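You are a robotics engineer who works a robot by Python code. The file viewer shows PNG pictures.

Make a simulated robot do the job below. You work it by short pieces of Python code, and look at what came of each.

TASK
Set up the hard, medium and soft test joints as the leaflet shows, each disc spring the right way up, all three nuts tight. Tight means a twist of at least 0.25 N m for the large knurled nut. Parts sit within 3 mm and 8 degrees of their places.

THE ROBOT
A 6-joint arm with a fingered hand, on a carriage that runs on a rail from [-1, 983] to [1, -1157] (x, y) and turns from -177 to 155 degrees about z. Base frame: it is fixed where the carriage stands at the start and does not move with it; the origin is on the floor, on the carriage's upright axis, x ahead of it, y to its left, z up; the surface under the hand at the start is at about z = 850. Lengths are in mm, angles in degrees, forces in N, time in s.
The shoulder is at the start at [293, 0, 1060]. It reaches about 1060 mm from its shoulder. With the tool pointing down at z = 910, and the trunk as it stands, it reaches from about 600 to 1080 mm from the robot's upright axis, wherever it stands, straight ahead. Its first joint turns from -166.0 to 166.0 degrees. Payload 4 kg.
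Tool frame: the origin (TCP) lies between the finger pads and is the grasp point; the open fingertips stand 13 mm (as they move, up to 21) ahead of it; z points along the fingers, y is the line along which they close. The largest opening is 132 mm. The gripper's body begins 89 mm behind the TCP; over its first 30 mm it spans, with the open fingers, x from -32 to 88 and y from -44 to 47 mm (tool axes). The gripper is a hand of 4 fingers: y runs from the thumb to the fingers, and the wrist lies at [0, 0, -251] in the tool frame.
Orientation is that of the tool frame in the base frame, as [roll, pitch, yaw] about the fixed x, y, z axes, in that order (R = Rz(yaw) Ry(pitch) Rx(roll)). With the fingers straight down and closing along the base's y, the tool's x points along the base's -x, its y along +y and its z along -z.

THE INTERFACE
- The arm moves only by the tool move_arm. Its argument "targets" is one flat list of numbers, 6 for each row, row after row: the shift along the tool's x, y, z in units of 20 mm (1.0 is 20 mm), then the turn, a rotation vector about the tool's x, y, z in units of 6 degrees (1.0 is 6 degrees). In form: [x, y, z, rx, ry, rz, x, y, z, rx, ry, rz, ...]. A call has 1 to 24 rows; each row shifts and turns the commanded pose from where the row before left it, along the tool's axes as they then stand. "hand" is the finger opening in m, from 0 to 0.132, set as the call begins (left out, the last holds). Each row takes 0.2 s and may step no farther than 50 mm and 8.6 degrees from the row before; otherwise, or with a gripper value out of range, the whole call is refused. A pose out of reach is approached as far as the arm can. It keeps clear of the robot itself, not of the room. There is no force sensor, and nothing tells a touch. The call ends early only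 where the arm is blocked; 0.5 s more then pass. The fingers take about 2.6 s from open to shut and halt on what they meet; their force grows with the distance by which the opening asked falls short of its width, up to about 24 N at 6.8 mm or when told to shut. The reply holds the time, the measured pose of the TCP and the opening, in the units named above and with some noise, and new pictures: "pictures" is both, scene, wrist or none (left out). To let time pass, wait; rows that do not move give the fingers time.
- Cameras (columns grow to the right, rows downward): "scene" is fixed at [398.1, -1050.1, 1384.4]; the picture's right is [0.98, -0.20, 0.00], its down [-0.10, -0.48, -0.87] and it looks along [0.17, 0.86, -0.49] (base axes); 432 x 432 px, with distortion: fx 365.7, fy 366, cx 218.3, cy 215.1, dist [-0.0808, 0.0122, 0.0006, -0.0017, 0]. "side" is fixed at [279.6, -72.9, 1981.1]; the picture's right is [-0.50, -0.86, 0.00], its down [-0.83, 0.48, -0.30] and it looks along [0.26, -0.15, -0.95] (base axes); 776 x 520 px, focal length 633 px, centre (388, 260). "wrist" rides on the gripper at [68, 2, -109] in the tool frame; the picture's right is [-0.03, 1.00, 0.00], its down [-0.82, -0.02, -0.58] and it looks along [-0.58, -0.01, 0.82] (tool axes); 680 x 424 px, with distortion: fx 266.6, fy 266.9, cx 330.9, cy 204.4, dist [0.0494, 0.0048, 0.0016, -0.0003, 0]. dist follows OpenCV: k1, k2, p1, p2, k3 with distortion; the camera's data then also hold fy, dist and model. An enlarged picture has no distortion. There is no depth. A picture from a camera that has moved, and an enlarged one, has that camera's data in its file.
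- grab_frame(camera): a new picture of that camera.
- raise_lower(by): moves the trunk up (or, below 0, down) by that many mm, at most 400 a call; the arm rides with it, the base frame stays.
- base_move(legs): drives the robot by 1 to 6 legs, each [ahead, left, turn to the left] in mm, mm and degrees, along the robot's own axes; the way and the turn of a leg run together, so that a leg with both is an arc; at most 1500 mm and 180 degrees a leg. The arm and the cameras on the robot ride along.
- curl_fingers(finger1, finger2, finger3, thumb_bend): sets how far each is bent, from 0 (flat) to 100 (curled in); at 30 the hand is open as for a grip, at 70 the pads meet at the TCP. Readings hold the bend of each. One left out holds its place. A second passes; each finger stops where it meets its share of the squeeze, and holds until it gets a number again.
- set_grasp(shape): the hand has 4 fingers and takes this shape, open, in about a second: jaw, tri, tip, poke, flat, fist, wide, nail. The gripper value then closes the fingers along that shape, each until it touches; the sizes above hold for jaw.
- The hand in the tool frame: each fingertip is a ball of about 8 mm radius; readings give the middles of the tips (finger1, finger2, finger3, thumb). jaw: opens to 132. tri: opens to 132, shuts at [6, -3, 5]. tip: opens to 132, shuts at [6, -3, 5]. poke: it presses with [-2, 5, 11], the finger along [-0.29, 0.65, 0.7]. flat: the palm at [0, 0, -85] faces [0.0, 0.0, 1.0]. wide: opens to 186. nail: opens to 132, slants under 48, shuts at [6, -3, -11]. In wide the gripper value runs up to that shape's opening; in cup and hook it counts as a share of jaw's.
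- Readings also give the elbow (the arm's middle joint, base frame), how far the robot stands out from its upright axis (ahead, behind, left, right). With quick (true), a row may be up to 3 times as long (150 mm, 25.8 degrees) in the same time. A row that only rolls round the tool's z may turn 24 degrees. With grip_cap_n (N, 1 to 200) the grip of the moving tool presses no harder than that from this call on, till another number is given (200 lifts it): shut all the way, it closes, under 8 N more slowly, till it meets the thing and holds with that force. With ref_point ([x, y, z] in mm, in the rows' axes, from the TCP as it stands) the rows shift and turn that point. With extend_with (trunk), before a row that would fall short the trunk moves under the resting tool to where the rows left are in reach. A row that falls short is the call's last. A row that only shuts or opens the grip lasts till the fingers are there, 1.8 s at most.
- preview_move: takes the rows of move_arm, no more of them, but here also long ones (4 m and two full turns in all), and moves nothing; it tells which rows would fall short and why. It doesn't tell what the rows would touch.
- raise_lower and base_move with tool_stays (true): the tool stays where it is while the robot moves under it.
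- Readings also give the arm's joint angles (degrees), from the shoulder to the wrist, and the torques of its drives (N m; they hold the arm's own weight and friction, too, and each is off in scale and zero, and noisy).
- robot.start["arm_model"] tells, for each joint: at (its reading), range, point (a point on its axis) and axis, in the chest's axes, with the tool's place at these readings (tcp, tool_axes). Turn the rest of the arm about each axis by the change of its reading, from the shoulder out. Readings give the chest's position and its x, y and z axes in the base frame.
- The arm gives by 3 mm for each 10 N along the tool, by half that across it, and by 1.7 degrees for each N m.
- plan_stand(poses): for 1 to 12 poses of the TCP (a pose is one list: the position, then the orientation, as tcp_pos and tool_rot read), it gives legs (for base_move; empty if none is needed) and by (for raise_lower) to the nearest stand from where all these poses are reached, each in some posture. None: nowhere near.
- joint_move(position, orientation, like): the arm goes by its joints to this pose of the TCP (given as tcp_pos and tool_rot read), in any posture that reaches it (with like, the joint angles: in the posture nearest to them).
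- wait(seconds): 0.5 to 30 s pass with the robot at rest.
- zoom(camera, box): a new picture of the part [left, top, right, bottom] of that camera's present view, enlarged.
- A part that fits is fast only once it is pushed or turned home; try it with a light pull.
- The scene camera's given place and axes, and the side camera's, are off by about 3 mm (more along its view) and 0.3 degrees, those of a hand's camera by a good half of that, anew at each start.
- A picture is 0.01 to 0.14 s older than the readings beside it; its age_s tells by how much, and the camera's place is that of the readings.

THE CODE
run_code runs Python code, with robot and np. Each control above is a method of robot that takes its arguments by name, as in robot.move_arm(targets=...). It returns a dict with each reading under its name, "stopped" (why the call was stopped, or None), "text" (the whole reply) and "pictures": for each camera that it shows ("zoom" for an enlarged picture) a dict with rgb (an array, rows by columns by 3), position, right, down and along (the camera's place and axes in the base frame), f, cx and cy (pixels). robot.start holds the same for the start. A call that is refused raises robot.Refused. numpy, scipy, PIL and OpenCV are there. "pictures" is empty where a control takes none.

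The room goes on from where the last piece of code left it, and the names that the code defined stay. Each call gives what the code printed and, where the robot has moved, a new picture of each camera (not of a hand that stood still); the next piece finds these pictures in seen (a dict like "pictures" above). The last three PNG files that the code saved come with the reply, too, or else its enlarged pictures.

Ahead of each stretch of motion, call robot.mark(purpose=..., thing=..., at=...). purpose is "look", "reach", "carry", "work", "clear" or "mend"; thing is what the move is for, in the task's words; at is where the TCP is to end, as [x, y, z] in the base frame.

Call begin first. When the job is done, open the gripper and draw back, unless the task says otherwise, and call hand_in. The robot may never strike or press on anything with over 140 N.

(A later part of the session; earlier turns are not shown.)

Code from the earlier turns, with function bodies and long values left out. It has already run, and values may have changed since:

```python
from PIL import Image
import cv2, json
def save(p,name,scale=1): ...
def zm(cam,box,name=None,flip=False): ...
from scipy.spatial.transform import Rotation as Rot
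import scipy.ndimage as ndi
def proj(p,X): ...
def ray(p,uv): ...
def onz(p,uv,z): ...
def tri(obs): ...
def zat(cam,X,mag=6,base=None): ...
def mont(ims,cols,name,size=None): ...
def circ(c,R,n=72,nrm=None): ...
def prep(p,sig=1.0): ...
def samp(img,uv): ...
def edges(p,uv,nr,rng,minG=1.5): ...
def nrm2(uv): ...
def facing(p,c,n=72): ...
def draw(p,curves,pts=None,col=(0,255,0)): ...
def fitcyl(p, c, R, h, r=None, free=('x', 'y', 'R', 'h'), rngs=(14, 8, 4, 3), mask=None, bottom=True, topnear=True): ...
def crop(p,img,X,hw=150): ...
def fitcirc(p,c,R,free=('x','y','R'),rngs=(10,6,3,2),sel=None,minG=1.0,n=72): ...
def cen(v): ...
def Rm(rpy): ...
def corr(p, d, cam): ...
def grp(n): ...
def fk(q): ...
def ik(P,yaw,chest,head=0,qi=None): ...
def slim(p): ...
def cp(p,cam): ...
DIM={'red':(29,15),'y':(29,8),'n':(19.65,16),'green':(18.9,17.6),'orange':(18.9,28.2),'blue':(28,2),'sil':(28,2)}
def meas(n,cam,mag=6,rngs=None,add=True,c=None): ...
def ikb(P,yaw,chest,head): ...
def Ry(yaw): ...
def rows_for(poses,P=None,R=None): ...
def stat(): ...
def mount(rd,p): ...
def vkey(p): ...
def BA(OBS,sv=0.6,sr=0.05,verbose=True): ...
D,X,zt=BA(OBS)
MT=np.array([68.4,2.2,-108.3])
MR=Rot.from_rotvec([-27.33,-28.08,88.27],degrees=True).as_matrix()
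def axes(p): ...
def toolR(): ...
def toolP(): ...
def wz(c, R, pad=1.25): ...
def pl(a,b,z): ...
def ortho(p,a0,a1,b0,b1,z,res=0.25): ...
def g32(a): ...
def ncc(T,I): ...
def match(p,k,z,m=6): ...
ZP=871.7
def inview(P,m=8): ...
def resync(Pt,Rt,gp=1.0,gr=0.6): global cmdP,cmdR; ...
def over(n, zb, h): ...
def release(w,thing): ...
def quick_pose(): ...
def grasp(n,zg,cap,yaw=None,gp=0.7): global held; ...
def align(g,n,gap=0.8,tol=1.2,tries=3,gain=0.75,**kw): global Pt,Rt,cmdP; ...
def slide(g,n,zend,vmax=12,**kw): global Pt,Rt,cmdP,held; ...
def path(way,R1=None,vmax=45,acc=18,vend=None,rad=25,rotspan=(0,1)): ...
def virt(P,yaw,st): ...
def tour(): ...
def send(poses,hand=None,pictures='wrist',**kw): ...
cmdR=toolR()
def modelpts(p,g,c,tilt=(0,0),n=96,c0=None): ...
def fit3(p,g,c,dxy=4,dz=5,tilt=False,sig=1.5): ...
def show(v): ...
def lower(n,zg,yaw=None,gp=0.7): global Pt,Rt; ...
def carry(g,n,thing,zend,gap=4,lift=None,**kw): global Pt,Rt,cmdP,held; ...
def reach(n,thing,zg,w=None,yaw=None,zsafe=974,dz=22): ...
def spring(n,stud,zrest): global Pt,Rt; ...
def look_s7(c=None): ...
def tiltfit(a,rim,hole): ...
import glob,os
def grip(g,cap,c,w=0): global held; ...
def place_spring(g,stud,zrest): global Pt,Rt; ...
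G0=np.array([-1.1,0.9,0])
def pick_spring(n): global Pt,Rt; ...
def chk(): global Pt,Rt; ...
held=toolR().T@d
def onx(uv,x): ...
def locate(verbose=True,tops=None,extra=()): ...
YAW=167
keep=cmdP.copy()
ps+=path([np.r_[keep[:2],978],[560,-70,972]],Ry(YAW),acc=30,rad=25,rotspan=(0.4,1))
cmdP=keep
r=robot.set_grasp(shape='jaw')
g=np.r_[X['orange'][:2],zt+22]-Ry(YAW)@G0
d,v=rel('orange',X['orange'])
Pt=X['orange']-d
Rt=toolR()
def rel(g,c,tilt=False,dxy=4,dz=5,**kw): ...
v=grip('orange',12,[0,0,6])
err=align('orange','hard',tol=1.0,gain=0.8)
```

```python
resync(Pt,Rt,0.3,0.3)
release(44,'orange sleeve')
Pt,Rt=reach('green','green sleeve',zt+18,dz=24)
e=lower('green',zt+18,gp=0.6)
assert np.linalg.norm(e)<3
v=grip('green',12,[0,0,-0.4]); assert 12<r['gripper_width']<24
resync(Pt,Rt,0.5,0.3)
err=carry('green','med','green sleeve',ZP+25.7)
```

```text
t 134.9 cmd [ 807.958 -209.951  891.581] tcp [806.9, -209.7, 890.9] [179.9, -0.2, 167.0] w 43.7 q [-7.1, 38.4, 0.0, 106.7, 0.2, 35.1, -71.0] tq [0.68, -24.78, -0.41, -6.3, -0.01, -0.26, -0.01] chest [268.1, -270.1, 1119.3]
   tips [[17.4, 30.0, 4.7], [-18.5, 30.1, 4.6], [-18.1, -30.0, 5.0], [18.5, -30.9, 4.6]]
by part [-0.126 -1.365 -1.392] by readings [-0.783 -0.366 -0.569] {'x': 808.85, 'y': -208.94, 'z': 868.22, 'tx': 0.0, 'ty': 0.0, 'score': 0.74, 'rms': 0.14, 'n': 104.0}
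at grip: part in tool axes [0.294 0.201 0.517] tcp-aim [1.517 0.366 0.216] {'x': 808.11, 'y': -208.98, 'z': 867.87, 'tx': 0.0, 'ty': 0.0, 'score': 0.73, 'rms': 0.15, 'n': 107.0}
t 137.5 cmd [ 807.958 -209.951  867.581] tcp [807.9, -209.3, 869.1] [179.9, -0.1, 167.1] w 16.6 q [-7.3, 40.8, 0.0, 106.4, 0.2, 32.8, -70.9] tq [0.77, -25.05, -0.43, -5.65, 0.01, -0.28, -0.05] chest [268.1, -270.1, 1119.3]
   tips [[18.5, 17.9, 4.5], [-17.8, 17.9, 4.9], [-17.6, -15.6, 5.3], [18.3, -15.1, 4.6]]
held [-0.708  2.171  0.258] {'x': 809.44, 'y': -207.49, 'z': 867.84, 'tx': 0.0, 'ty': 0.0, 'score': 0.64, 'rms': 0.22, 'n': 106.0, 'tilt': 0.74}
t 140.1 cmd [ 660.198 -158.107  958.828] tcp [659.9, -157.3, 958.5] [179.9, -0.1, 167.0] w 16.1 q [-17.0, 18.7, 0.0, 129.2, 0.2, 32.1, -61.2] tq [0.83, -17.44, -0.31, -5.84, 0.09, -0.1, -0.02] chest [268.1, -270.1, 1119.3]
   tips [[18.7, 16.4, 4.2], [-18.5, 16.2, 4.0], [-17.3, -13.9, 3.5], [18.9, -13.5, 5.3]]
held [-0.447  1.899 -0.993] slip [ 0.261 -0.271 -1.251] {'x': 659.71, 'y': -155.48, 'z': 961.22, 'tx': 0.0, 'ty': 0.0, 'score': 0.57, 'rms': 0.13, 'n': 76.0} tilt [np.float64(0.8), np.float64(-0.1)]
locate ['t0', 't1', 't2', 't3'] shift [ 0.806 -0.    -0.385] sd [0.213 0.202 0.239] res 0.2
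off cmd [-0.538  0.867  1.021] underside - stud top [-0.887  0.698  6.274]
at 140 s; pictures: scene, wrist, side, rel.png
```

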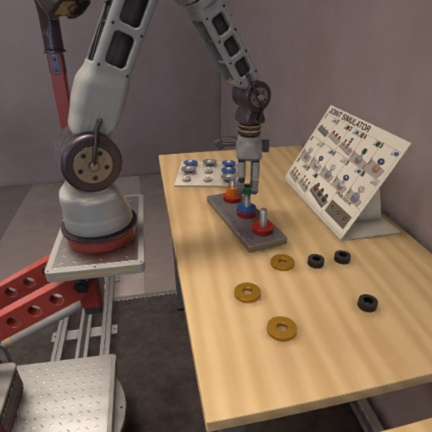

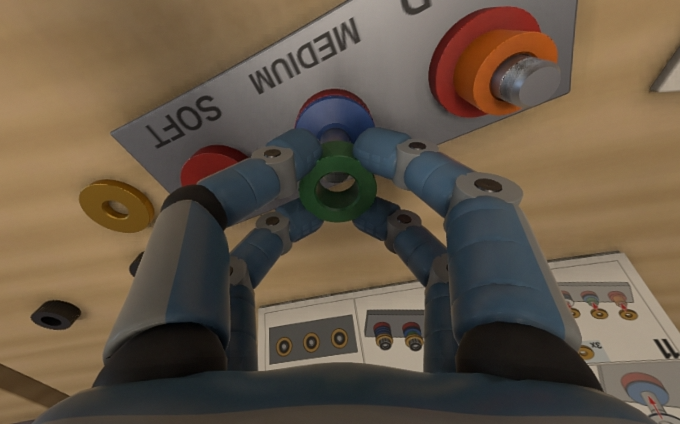

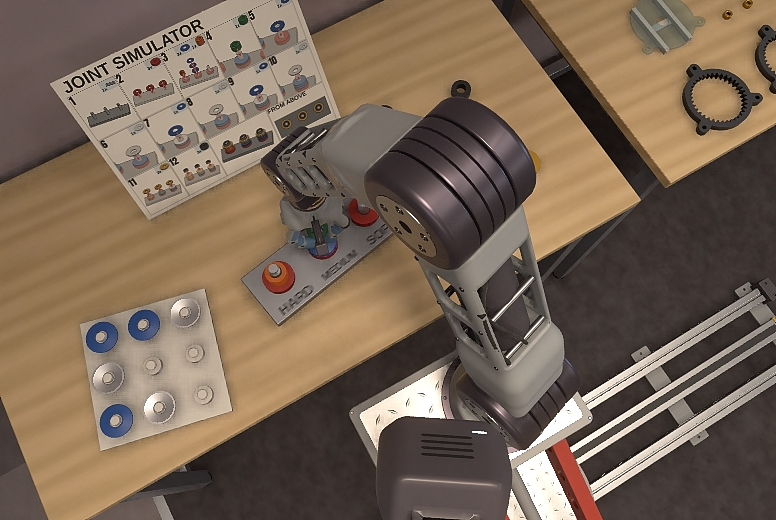

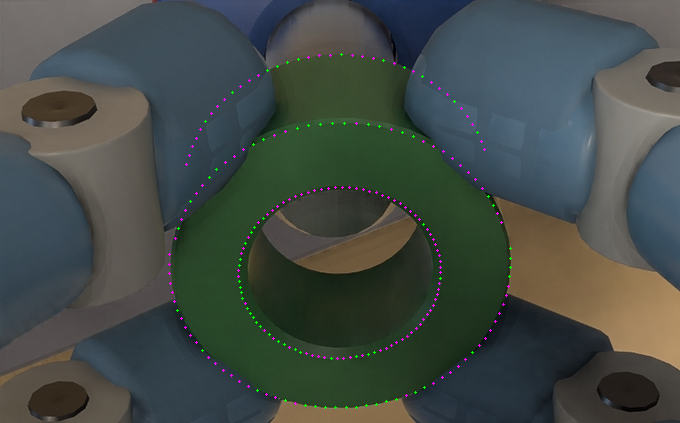

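```python
err=align('green','med',tol=1.2,gain=0.8)
assert np.linalg.norm(err[:2])<1.3
e=slide('green','med',ZP+25.7+0.8)
```

```text
t 142.6 cmd [ 660.513 -157.902  914.807] tcp [659.8, -157.6, 914.2] [179.9, -0.1, 167.0] w 16.1 q [-16.9, 24.3, 0.0, 130.5, 0.3, 25.4, -61.4] tq [0.67, -17.04, -0.28, -3.94, 0.09, -0.16, 0.0] chest [268.0, -270.1, 1119.3]
   tips [[18.7, 16.4, 4.2], [-18.5, 16.2, 4.0], [-17.3, -13.9, 3.5], [19.7, -12.6, 3.8]]
locate ['t0', 't1', 't2', 't3'] shift [-0.569 -0.427  0.728] sd [0.175 0.172 0.226] res 0.3
held [-0.501  2.268 -0.886] slip [-0.054  0.369  0.107] underside - aim [-0.736  0.344  0.754]
at 143 s; pictures: scene, wrist, side, rel.png
```

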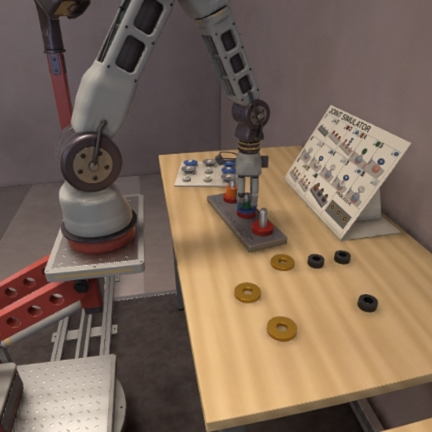

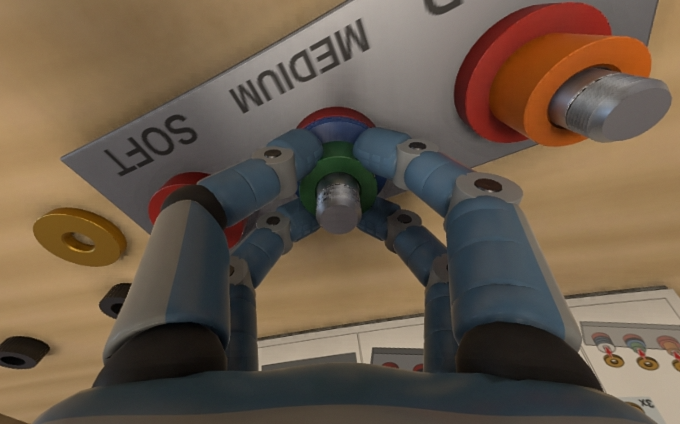

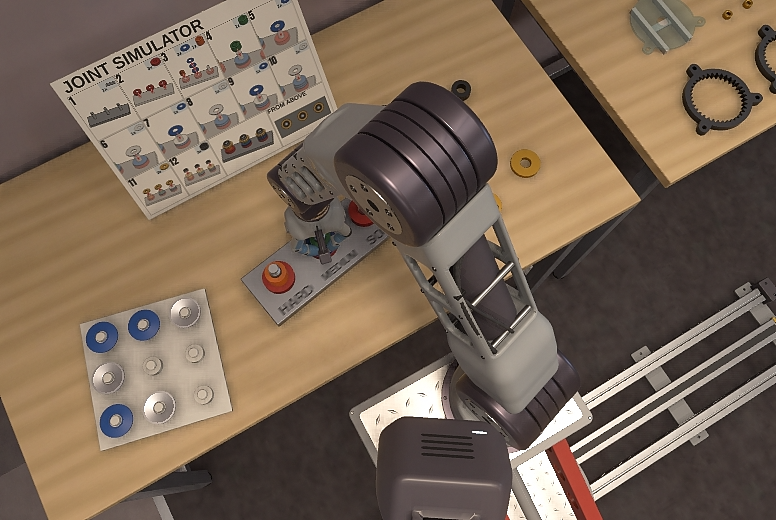

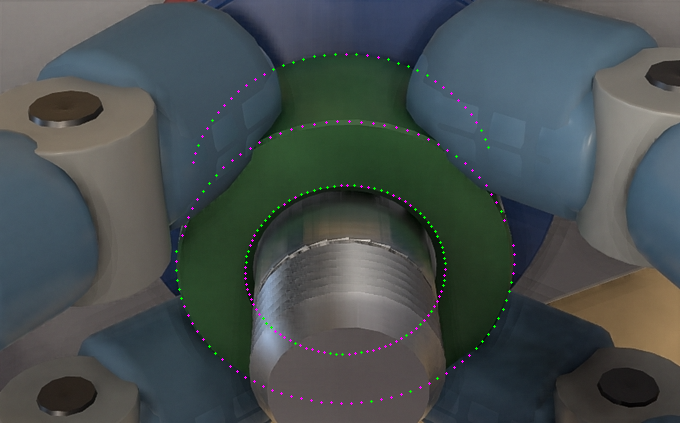

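```python
ZS=2.0
resync(Pt,Rt,0.3,0.3)
release(46,'green sleeve')
n='s5'
Pt,Rt=reach(n,'disc spring',X[n][2]+ZS,w=57,dz=24)
e=lower(n,X[n][2]+ZS)
save(zat('scene',X[n],9),'b.png',2)
```

```text
t 147.1 cmd [686.867 189.197 895.962] tcp [686.2, 190.5, 893.6] [179.9, -0.1, 167.0] w 56.7 q [-48.6, 45.7, 0.0, 90.2, 0.2, 44.2, -29.5] tq [0.59, -28.23, -0.03, -6.69, 0.05, -0.2, -0.04] chest [268.0, -270.1, 1119.3]
   tips [[18.5, 35.9, 5.6], [-18.0, 36.5, 4.7], [-18.3, -35.7, 5.0], [17.8, -36.3, 4.4]]
by part [-0.197  0.743 -0.991] by readings [-0.412  1.406 -2.371] {'x': 688.18, 'y': 190.59, 'z': 868.57, 'tx': 0.0, 'ty': 0.0, 'score': 0.86, 'rms': 0.09, 'n': 191.0}
at grip: part in tool axes [-1.269  1.61   3.201] tcp-aim [-0.322 -0.659  1.2  ] {'x': 688.73, 'y': 189.53, 'z': 870.36, 'tx': 0.0, 'ty': 0.0, 'score': 0.86, 'rms': 0.11, 'n': 165.0}
at 148 s; pictures: scene, wrist, side, rel.png, b.png
```

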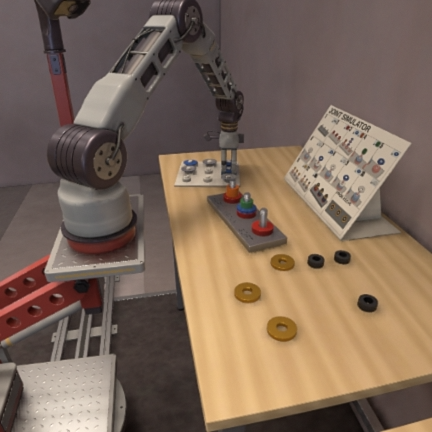

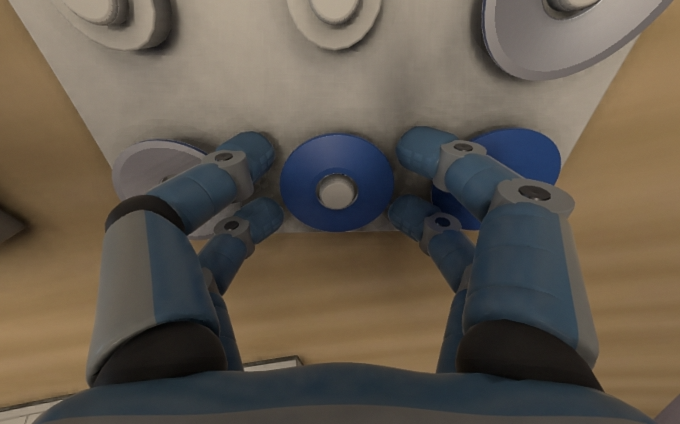

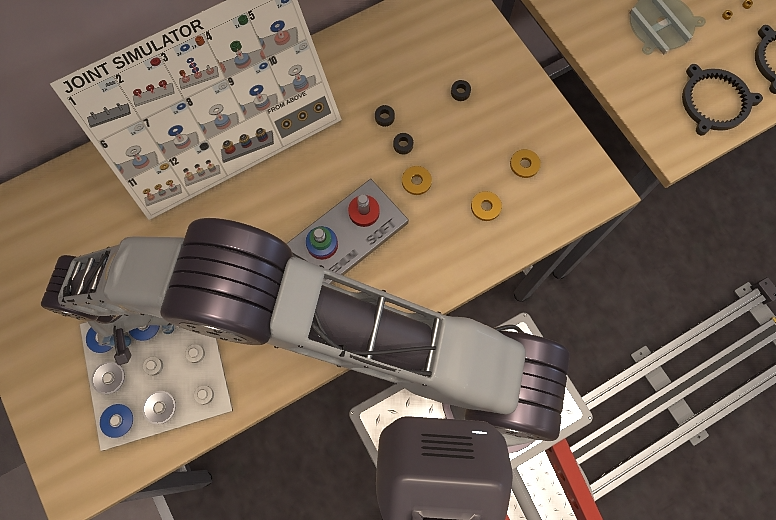

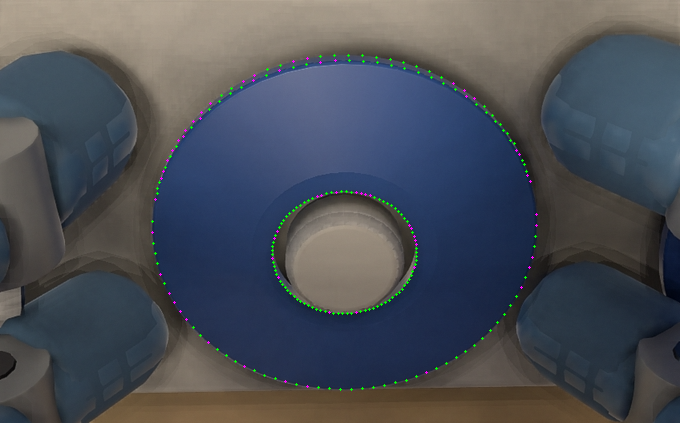

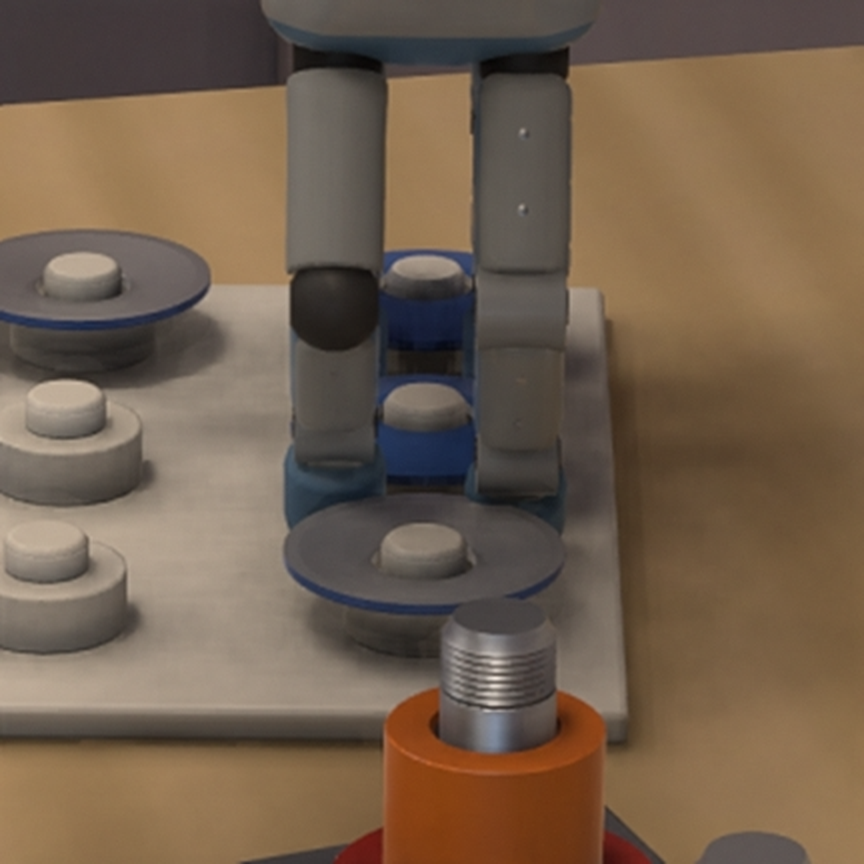

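```python
def cradle(n,e):
    global held,cmdP,Pt,Rt
    g=grp(n); dv=-np.r_[0.5*e[:2],0.8*e[2]]; aim=cmdP.copy(); cmdP=cmdP-dv
    send([(aim,cmdR)]*4,hand=39,grip_cap_n=7); stat()
    d,v=rel(g,toolP()+[0,0,-1],dxy=3,dz=5,tilt=True); held=toolR().T@d; print('held',held,show(v)); Image.fromarray(v['img']).save('rel.png')
    return v
def lift_check(g):
    global held
    send([(cmdP+[0,0,z],cmdR) for z in (2.5,7,14)]); stat()
    d,v=rel(g,toolP()+toolR()@held,dxy=3,dz=4,tilt=True); h2=toolR().T@d; print('lifted',h2,'slip',h2-held,show(v)); held=h2; Image.fromarray(v['img']).save('rel2.png')
    return v
v=cradle(n,e)
if v['score']>0.55 and np.hypot(v['tx'],v['ty'])<7: v=lift_check('blue')
save(zat('scene',X[n]+[0,0,10],9),'b.png',2)
```

```text
t 149.7 cmd [686.867 189.197 871.962] tcp [687.4, 190.6, 871.9] [179.8, -0.1, 167.0] w 39.7 q [-48.5, 47.6, 0.0, 90.4, 0.3, 41.8, -29.6] tq [0.89, -26.96, -0.17, -5.49, -0.05, 0.01, -0.02] chest [268.0, -270.0, 1119.3]
   tips [[18.0, 24.3, 4.0], [-18.0, 25.9, 4.4], [-18.2, -25.4, 4.0], [17.9, -24.4, 3.8]]
held [-4.491  0.493  3.677] {'x': 691.04, 'y': 190.01, 'z': 869.0, 'tx': -0.87, 'ty': 0.4, 'score': 0.65, 'rms': 0.28, 'n': 68.0}
t 150.8 cmd [686.867 189.197 885.962] tcp [687.4, 188.4, 885.7] [179.9, -0.1, 167.0] w 36.4 q [-48.6, 46.4, 0.0, 90.3, 0.2, 43.3, -29.6] tq [0.01, -27.21, -0.28, -7.21, 0.14, -0.06, 0.05] chest [268.1, -270.1, 1119.3]
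   tips [[17.6, 24.7, 4.9], [-18.0, 24.9, 5.1], [-17.6, -25.3, 4.7], [17.6, -25.8, 4.9]]
lifted [-5.613  2.73   0.044] slip [-1.123  2.238 -3.633] {'x': 694.1, 'y': 190.95, 'z': 886.33, 'tx': 0.78, 'ty': -1.1, 'score': 0.14, 'rms': 0.24, 'n': 58.0}
at 151 s; pictures: scene, wrist, side, rel.png, rel2.png, b.png
```

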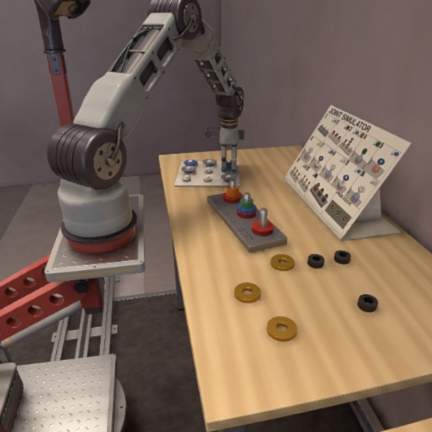

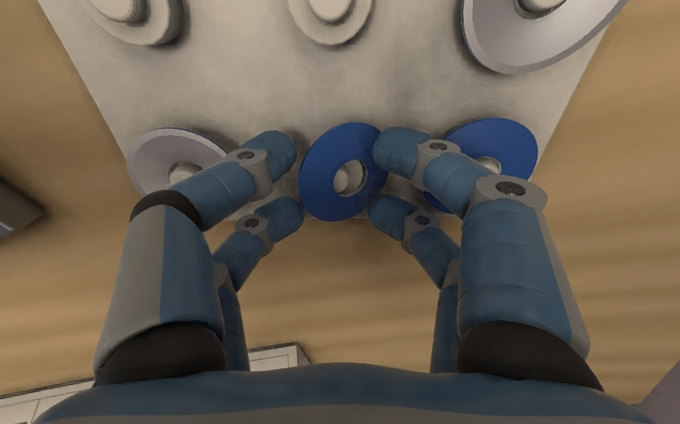

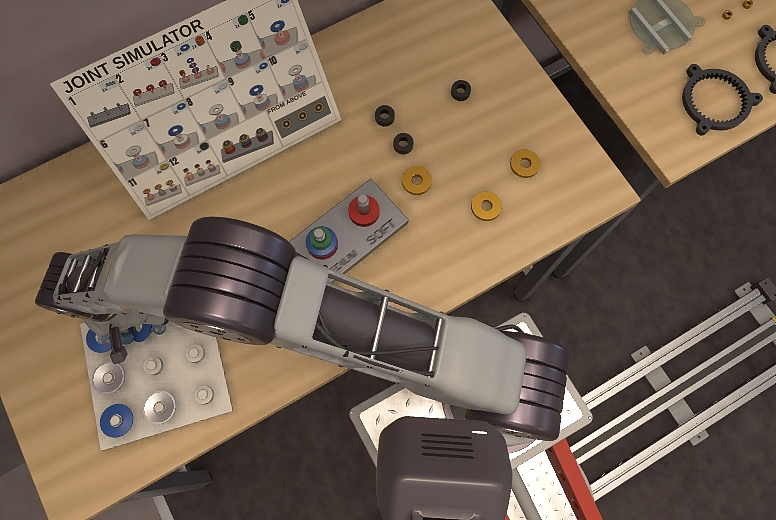

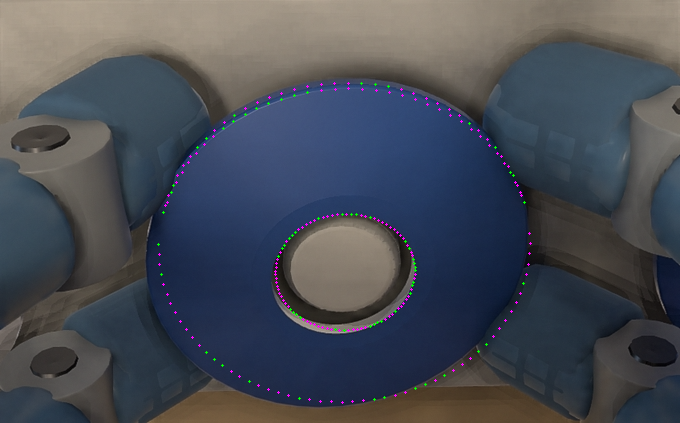

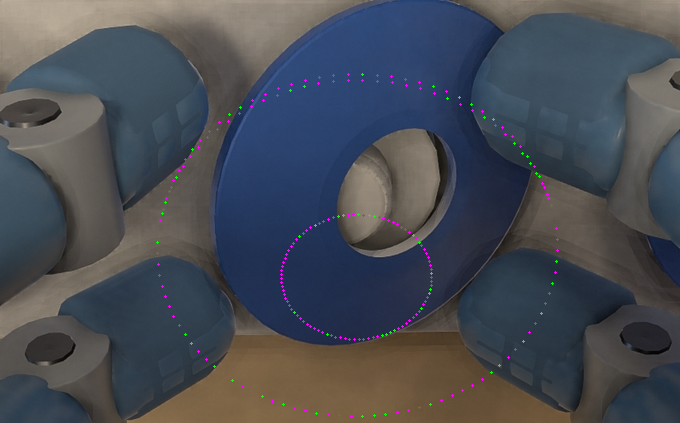

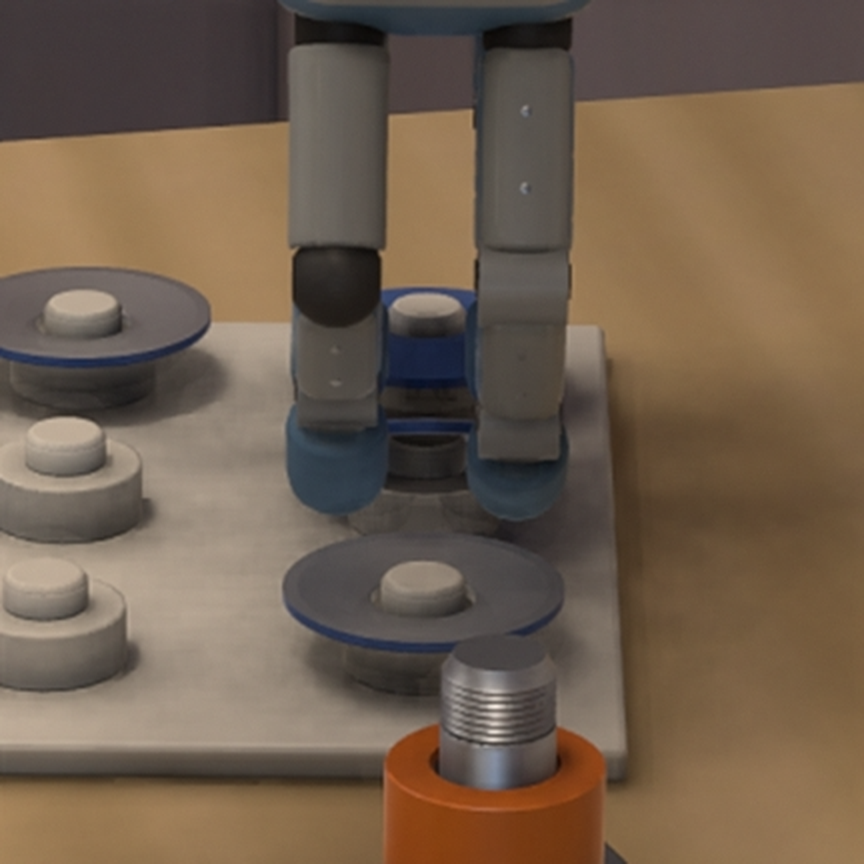

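```python
a=zm('wrist',[225,95,465,265],'a.png'); c=zat('side',X['s5'],8); save(c,'c.png')
def fit_tilted(p,g,c,rng=(-40,41,8),dxy=6,dz=8,top=6):
    # coarse search over tilt, then refine
    img=np.log(cv2.GaussianBlur(np.asarray(p['rgb']).astype(np.float32),(0,0),2.5)+12)
    gx=cv2.Sobel(img,cv2.CV_32F,1,0,ksize=3)/8; gy=cv2.Sobel(img,cv2.CV_32F,0,1,ksize=3)/8
    Jxx,Jxy,Jyy=(gx*gx).sum(2),(gx*gy).sum(2),(gy*gy).sum(2); H,W=Jxx.shape
    def sc(x):
        U,N,Wt=modelpts(p,g,x[:3],x[3:],n=64,c0=c); xi=[np.clip(U[:,1],0,H-1),np.clip(U[:,0],0,W-1)]; a,b=N.T
        xx,xy,yy=[ndi.map_coordinates(J,xi,order=1) for J in(Jxx,Jxy,Jyy)]
        gn=np.sqrt(np.maximum(a*a*xx+2*a*b*xy+b*b*yy,0)); gt=np.sqrt(np.maximum(b*b*xx-2*a*b*xy+a*a*yy,0)); e=np.maximum(gn-gt,0)
        return -((e/(e+0.015))*Wt).sum()/Wt.sum()
    from scipy.optimize import differential_evolution
    s=differential_evolution(sc,[(c[0]-dxy,c[0]+dxy),(c[1]-dxy,c[1]+dxy),(c[2]-dz,c[2]+dz),(rng[0],rng[1]),(rng[0],rng[1])],popsize=25,maxiter=90,seed=1,tol=1e-3,polish=False)
    a=np.ascontiguousarray(np.asarray(p['rgb']).copy())
    for q in modelpts(p,g,s.x[:3],s.x[3:],c0=c)[0]: cv2.circle(a,(int(round(q[0])),int(round(q[1]))),1,(0,255,0),-1)
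    return s.x,-s.fun,a
pa=cp(a,'wrist'); d2,v2=rel('sil',X['s8'],dxy=3,dz=3); Pq=X['s8']-d2; d3,v3=rel('blue',X['s2'],dxy=3,dz=3); print('tcp',Pq,X['s2']-d3,toolP(),v2['score'],v3['score'])
x,s_,im=fit_tilted(pa,'blue',X['s5']+[0,5,4],dxy=9); print(x-np.r_[X['s5'],0,0],s_); Image.fromarray(im).save('b.png')
```

```text
tcp [687.053 190.547 886.877] [687.073 189.908 886.187] [688.019 189.539 886.366] 0.36878669256649965 0.4645768261928103
[  1.986   7.254   2.427 -27.34    6.331] 0.7714140368905551
at 151 s; pictures: a.png, c.png, b.png
```

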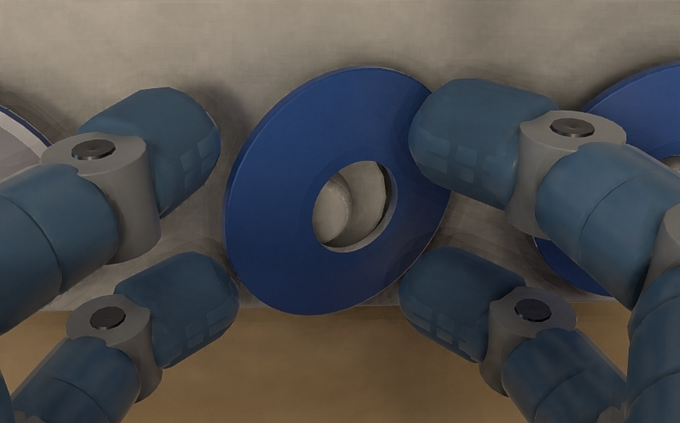

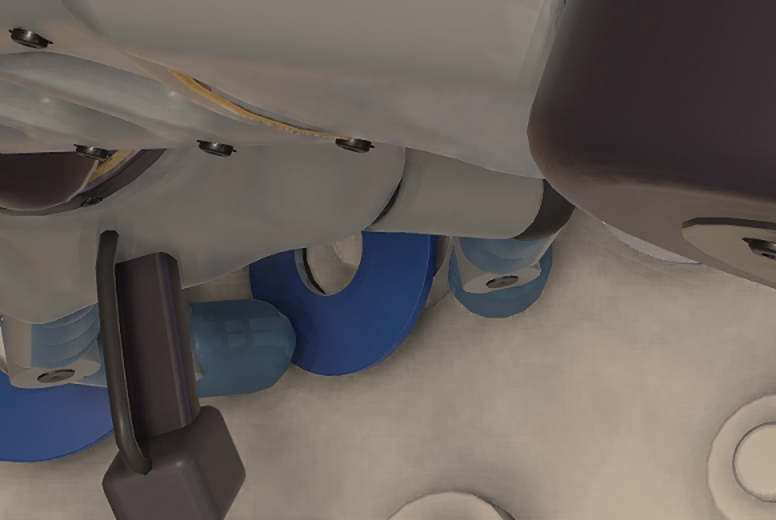

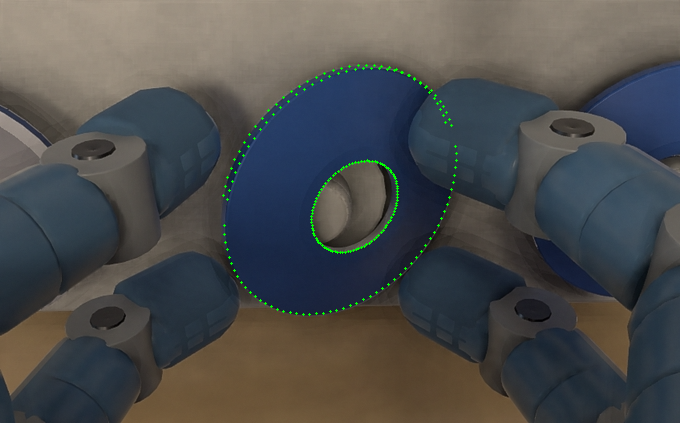

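```python
def loadp(k):
    j=json.load(open('pics/%s.json'%k)); p={a:(np.array(b) if isinstance(b,list) else b) for a,b in j.items()}; p['rgb']=np.asarray(Image.open('pics/%s.png'%k).convert('RGB')); return p
print(json.load(open('pics/364_zoom.json')))
L=[os.path.basename(f)[:-5] for f in sorted(glob.glob('pics/*_zoom.json'))]
def is_w(k):
    j=json.load(open('pics/%s.json'%k)); return 'position' in j and j['position'][2]<1100
print([k for k in L if 352<=int(k[:3])<=376 and is_w(k)], [k for k in L[-8:] if is_w(k)])
```

```text
{'position': [531.1, 155.2, 982.0], 'right': [0.2535, 0.9673, -0.0028], 'down': [0.79, -0.2054, 0.5777], 'along': [0.5583, -0.1487, -0.8162], 'f': 667.9, 'cx': 329.9, 'cy': 247.4, 'age_s': 0.037}
['352_zoom', '356_zoom', '358_zoom', '360_zoom', '364_zoom', '367_zoom', '369_zoom', '374_zoom', '376_zoom'] ['549_zoom', '551_zoom', '554_zoom', '556_zoom', '557_zoom']
at 151 s; pictures: none, as the robot has not moved
```

```python
def toolcam(k,kw):
    p=loadp(k); w=loadp(kw); Rw=axes(w)@MR.T
    q=dict(p); q['position']=MT.copy(); A=Rw.T@axes(p); q['right'],q['down'],q['along']=A.T
    q=corr(q,D['wrist'],'wrist')
    # flip to a z-up frame (x->-x, z->-z) so the disc model applies
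    F=np.diag([-1,1,-1.]); 
    for kk in('position','right','down','along'): q[kk]=F@q[kk]
    return q
wl=sorted(os.path.basename(f)[:-5] for f in glob.glob('pics/*_wrist.json'))
ims=[]
for k,c0,w,pin in [('356_zoom',(1.4,-8,19),10,None),('364_zoom',(2.7,-4.5,5.6),26.5,(37,-11.7)),('369_zoom',(2,-3,3),33.9,(40.6,-11.3)),('549_zoom',(3,0,-1),34.5,(40.8,-11.4))]:
    kw=[x for x in wl if int(x[:3])<int(k[:3])][-1]; q=toolcam(k,kw)
    x,s_,im=fit_tilted(q,'blue',np.array(c0,float),rng=(-48,48)); ims.append(im)
    Rk=Rot.from_rotvec(np.radians([x[3],x[4],0])).as_matrix(); F=np.diag([-1,1,-1.])
    rimP=np.vstack([circ(x[:3]+Rk@[0,0,dz],28,360,Rk) for dz in(0,-1,-2)])@F
    print(k,kw,'centre',F@x[:3],'tilt',x[3:],round(s_,2))
    if pin is None: continue
    for nm,sx,sy in [('f1',1,1),('f2',-1,1),('f3',-1,-1),('th',1,-1)]:
        tip=np.array([sx*18-1.2,sy*(w/2+8)+0.8,4.8]); pn=np.array([tip[0],sy*(pin[0]-0.8)+0.8,pin[1]]); ax=(pn-tip)/np.linalg.norm(pn-tip)
        rel_=rimP-tip; t=np.clip(rel_@ax,0,25); dd=np.linalg.norm(rel_-t[:,None]*ax,axis=1); i=dd.argmin()
        print('   ',nm,'dist',round(dd[i],1),'along',round((rel_@ax)[i],1),'vec',rel_[i])
mont(ims,2,'a.png')
```

```text
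356_zoom 355_wrist centre [ -5.493  -5.574 -16.515] tilt [19.994 47.   ] 0.37
364_zoom 363_wrist centre [-3.139 -4.627 -5.144] tilt [-25.392  13.665] 0.78
    f1 dist 6.7 along -2.4 vec [-3.829 -5.296 -1.498]
    f2 dist 7.5 along -6.5 vec [ 3.283 -5.73   3.545]
    f3 dist 4.7 along 15.6 vec [  0.478  -7.04  -14.679]
    th dist 12.0 along 19.3 vec [ -5.056  -4.926 -21.603]
369_zoom 368_wrist centre [-2.429 -2.401 -2.099] tilt [-20.086   6.997] 0.82
    f1 dist 6.8 along -3.4 vec [-3.594 -5.772 -0.675]
    f2 dist 7.3 along -6.2 vec [ 2.965 -5.914  3.043]
    f3 dist 6.8 along 9.2 vec [  1.376  -1.315 -11.26 ]
    th dist 10.5 along 11.2 vec [ -3.939  -0.408 -14.856]
549_zoom 548_wrist centre [-2.225 -0.08  -0.232] tilt [-7.925  1.309] 0.83
    f1 dist 4.7 along -2.3 vec [-2.888 -3.663 -0.255]
    f2 dist 3.6 along -1.7 vec [ 1.789 -3.034 -0.457]
    f3 dist 4.9 along 3.8 vec [ 1.737  0.811 -5.942]
    th dist 6.2 along 3.7 vec [-2.562  1.684 -6.55 ]
at 151 s; pictures: a.png
```

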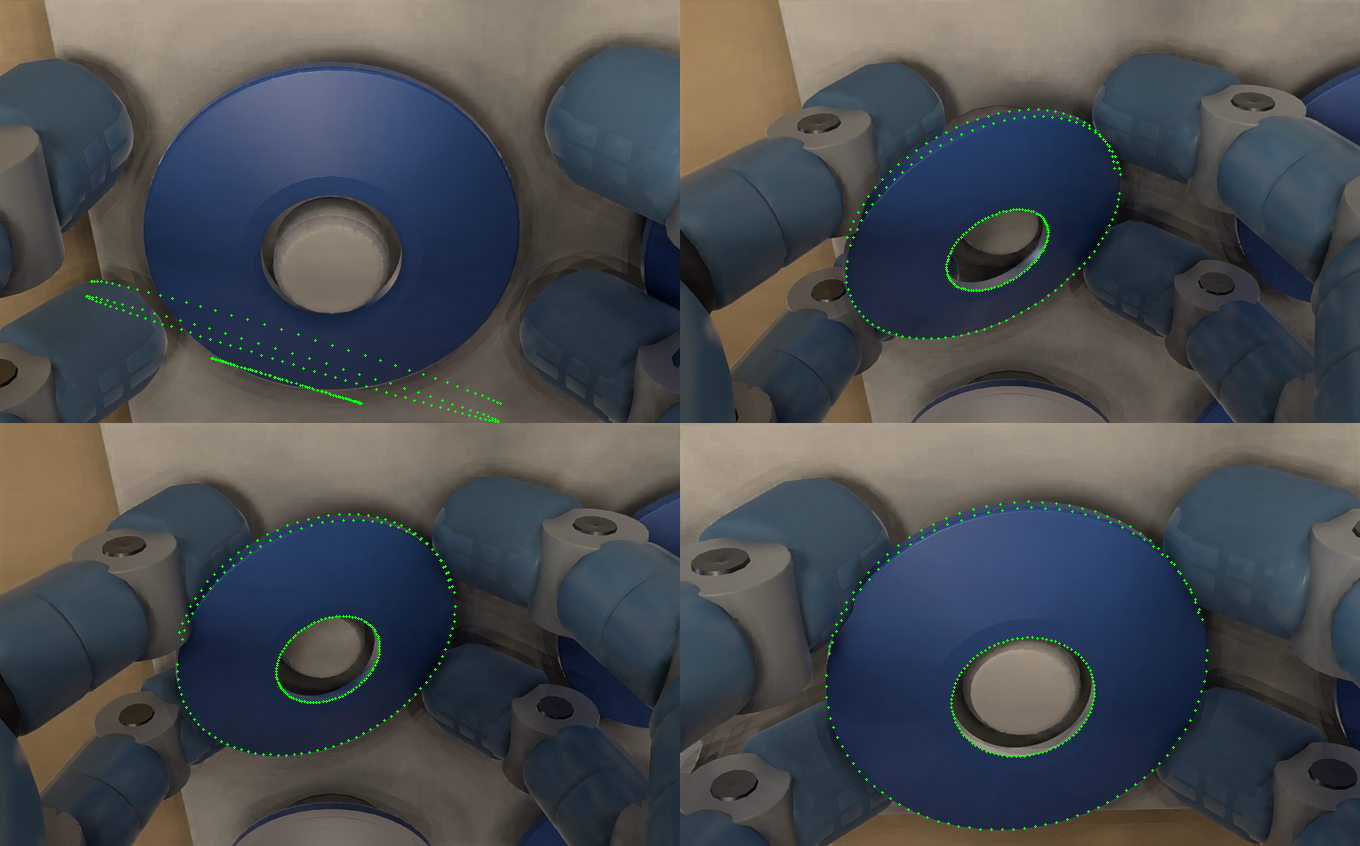

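```python
ps_=cp(zat('scene',X['s6'],9),'scene'); ps7=cp(zat('scene',X['s7'],9),'scene'); ims=[]
for p,n_ in[(ps_,'s6'),(ps7,'s7')]:
    for nm,z,R,sel in [('base',855.5,16,lambda fa,uv:fa>0.3),('ped top',869.8,15.5,lambda fa,uv:fa<0.9),('peg top',877,7.6,None)]:
        v=fitcirc(p,np.r_[X[n_][:2],z],R,free=('z','R'),rngs=(7,4,2),sel=sel); print(n_,nm,show(v)); ims.append(v['img'])
mont(ims,3,'a.png')
```

```text
s6 base {'x': 525.14, 'y': 150.59, 'z': 857.05, 'R': 16.05, 'rms': 0.12, 'n': 25.0}
s6 ped top {'x': 525.14, 'y': 150.59, 'z': 868.85, 'R': 16.1, 'rms': 0.34, 'n': 33.0}
s6 peg top {'x': 525.14, 'y': 150.59, 'z': 875.69, 'R': 7.96, 'rms': 0.31, 'n': 41.0}
s7 base {'x': 598.16, 'y': 133.72, 'z': 856.83, 'R': 16.02, 'rms': 0.07, 'n': 27.0}
s7 ped top {'x': 598.16, 'y': 133.72, 'z': 868.79, 'R': 16.17, 'rms': 0.17, 'n': 42.0}
s7 peg top {'x': 598.16, 'y': 133.72, 'z': 875.61, 'R': 7.71, 'rms': 0.31, 'n': 38.0}
at 151 s; pictures: a.png
```

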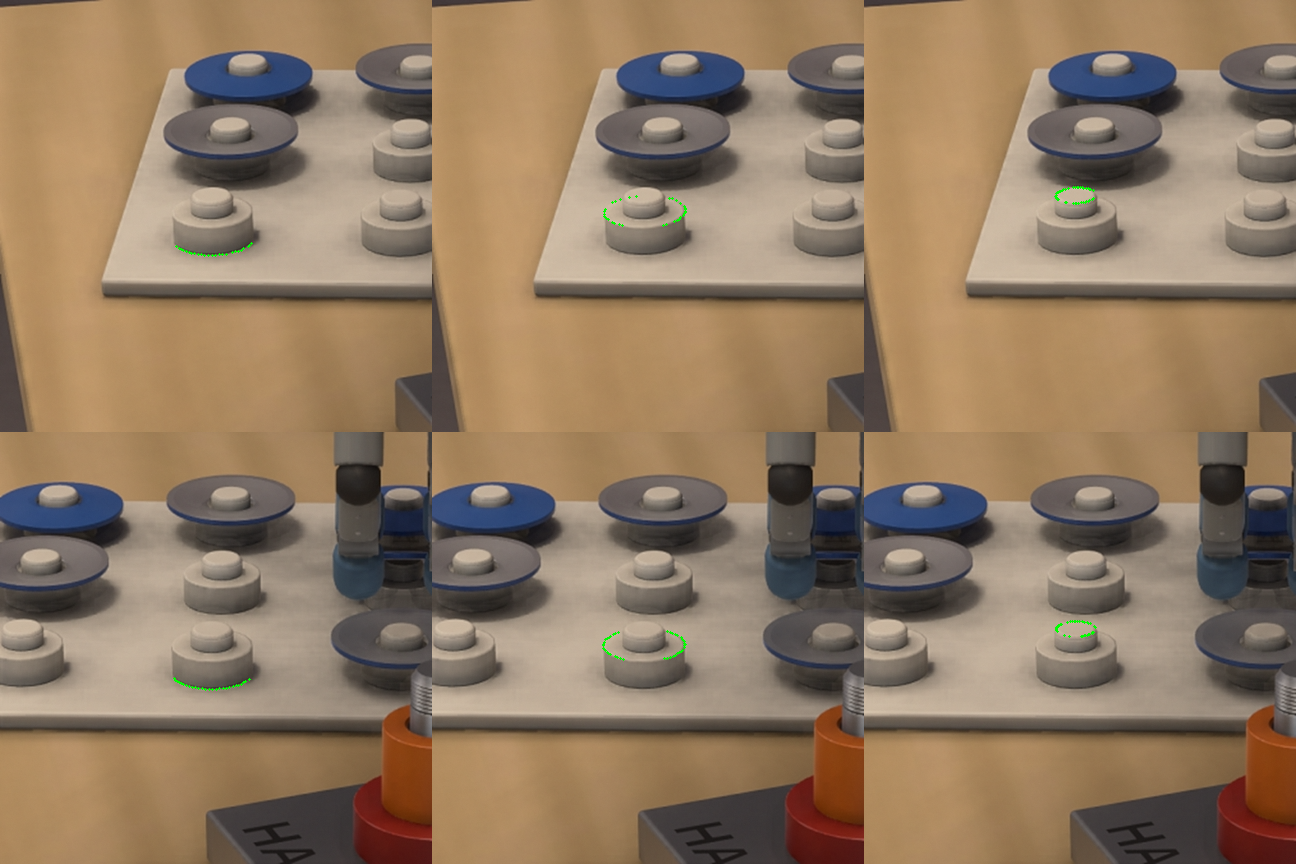

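```python
d8,v8=rel('sil',X['s1'],dxy=3,dz=3); print('tcp by s1',X['s1']-d8,v8['score'])
Pt=np.array([687.1,190.1,886.5]); cF=X['s5']+np.array([1.986,7.254,2.427])+(Pt-toolP()); print(cF)
tl=np.array([-27.34,6.331]); down=np.array([tl[1],-tl[0],0]); down/=np.linalg.norm(down); print('down-slope',down,np.degrees(np.arctan2(down[1],down[0])))
YM=np.degrees(np.arctan2(down[1],down[0])); resync(Pt,toolR(),0.6,0.3)
nrm=Rot.from_rotvec(np.radians([*tl,0])).apply([0,0,1]); cM=cF-nrm*1.0
tip_t=np.array([18-1.1,0.85,4.8])
gM=cM-Ry(YM)@tip_t
robot.mark(purpose='mend',thing='disc spring',at=list(gM))
send([(cmdP.copy(),cmdR)],hand=62,pictures='none')
keep=cmdP.copy(); R0=cmdR.copy()
ps=[(keep+[0,0,6],R0),(keep+[0,0,15],R0)]
for k in range(1,6): ps.append((keep+[0,0,18]+(gM-keep)*[1,1,0]*k/5,Ry(167+(YM-167)*k/5)))
ps=[ps[0],ps[1]]+[(keep+[0,0,18]+(gM-keep)*[1,1,0]*k/11,Ry(167+(YM-167)*k/11)) for k in range(1,12)]
ps+=[(np.r_[gM[:2],z],Ry(YM)) for z in (899,896,895)]
send(ps); stat()
a=zm('wrist',[215,60,465,240]); pa=cp(a,'wrist')
x,s_,im=fit_tilted(pa,'blue',cF+toolP()-cmdP,dxy=5,dz=5); print('disc in tool',toolR().T@(x[:3]-toolP()),x[3:],s_); Image.fromarray(im).save('a.png')
d8,v8=rel('sil',X['s8'],dxy=4,dz=3); Pt=X['s8']-d8; print('tcp',Pt,Pt-cmdP,v8['score'],'disc - peg',Pt+x[:3]-toolP()-X['s5'])
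```

```text
tcp by s1 [688.706 194.102 880.918] 0.4300803423905254
[689.208 197.641 872.523]
down-slope [0.226 0.974 0.   ] 76.96207621149327
t 155.4 cmd [684.461 180.911 895.   ] tcp [684.5, 180.1, 890.9] [-179.8, -0.1, 76.9] w 61.8 q [-48.1, 45.0, 0.0, 92.0, 0.2, 43.0, 60.2] tq [-0.02, -27.48, -0.42, -6.68, 0.02, -0.07, 0.07] chest [268.1, -270.1, 1119.3]
   tips [[17.8, 37.8, 5.7], [-17.3, 38.9, 4.9], [-18.2, -38.3, 4.7], [17.7, -39.6, 5.1]]
disc in tool [15.05   0.129 20.762] [-24.431   4.671] 0.8826366163465138
tcp [686.11  183.131 892.484] [ 1.648  2.22  -2.516] 0.6127017958154369 disc - peg [1.487 7.928 1.753]
at 155 s; pictures: scene, wrist, side, a.png
```

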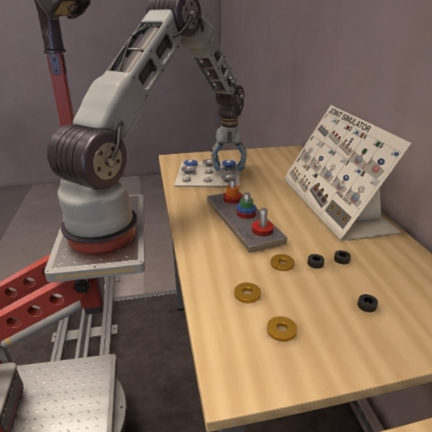

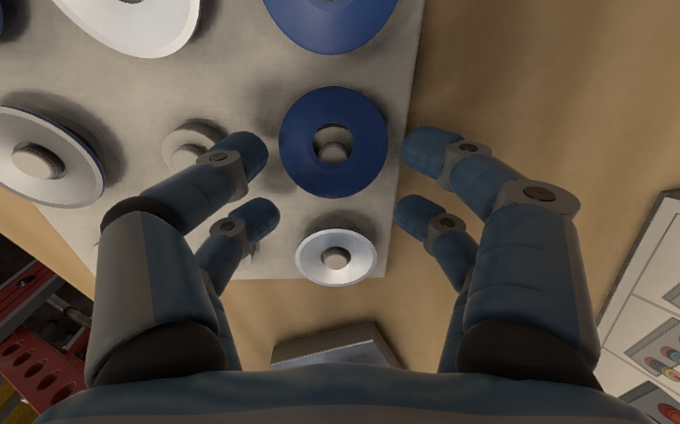

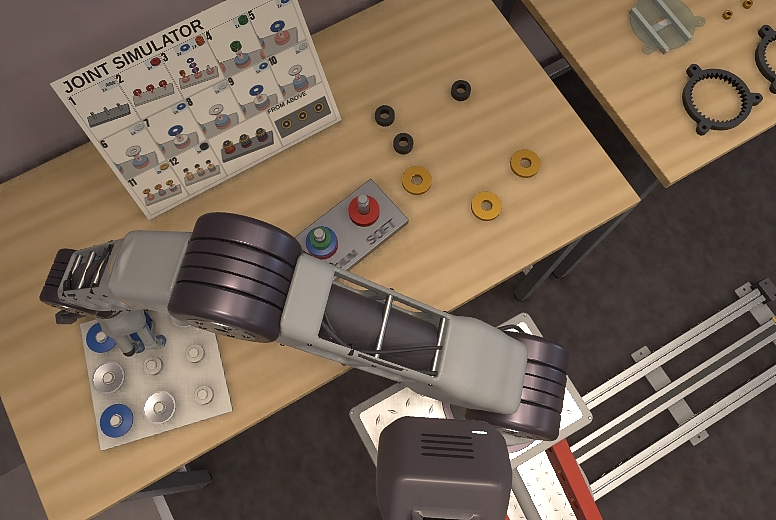

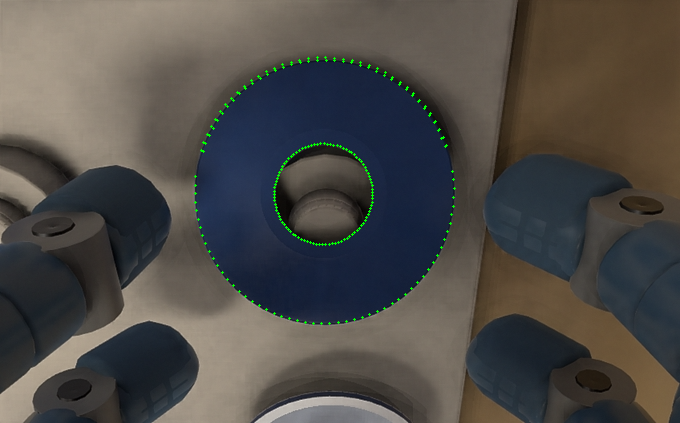

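```python
Rt=toolR(); dt=Rt.T@(x[:3]-toolP()); want=np.array([17.3,0.85,4.4]); mv=Rt@(dt-want)
cmdP=cmdP+np.array([0.8,1.0,-1.6])*0  # relative move from where it stands
mv[:2]*=0.85; mv[2]+=0.8
send(path([cmdP+mv*[1,1,0.35],cmdP+mv],cmdR,vmax=8,acc=8,rad=3)); stat()
def disc_now(c_t,dxy=4,dz=4):
    a=zm('wrist',[215,70,465,250]); pa=cp(a,'wrist')
    x,s_,im=fit_tilted(pa,'blue',toolP()+toolR()@c_t,dxy=dxy,dz=dz); dt=toolR().T@(x[:3]-toolP()); Image.fromarray(im).save('a.png')
    d8,v8=rel('sil',X['s8'],dxy=4,dz=3); Pt=X['s8']-d8
    print('disc in tool',dt,'tilt',x[3:],round(s_,2),'| disc - peg (tool axes)',toolR().T@(Pt+x[:3]-toolP()-X['s5']),round(v8['score'],2)); return dt,x
dt,x=disc_now(want)
save(zat('scene',X['s5']+[0,0,10],9),'b.png',2)
```

```text
t 156.4 cmd [683.407 179.187 879.44 ] tcp [682.8, 180.0, 875.4] [-179.8, 0.0, 76.9] w 61.8 q [-48.1, 46.2, 0.0, 92.5, 0.2, 41.3, 60.1] tq [0.15, -28.16, -0.31, -6.66, 0.0, -0.2, 0.05] chest [268.1, -270.1, 1119.3]
   tips [[17.8, 37.8, 5.7], [-17.3, 38.9, 4.9], [-18.2, -38.3, 4.7], [17.7, -39.6, 5.1]]
disc in tool [16.792  1.432  5.036] tilt [-25.035   5.394] 0.88 | disc - peg (tool axes) [ 8.195 -0.236 -2.073] 0.61
at 156 s; pictures: scene, wrist, side, a.png, b.png
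```

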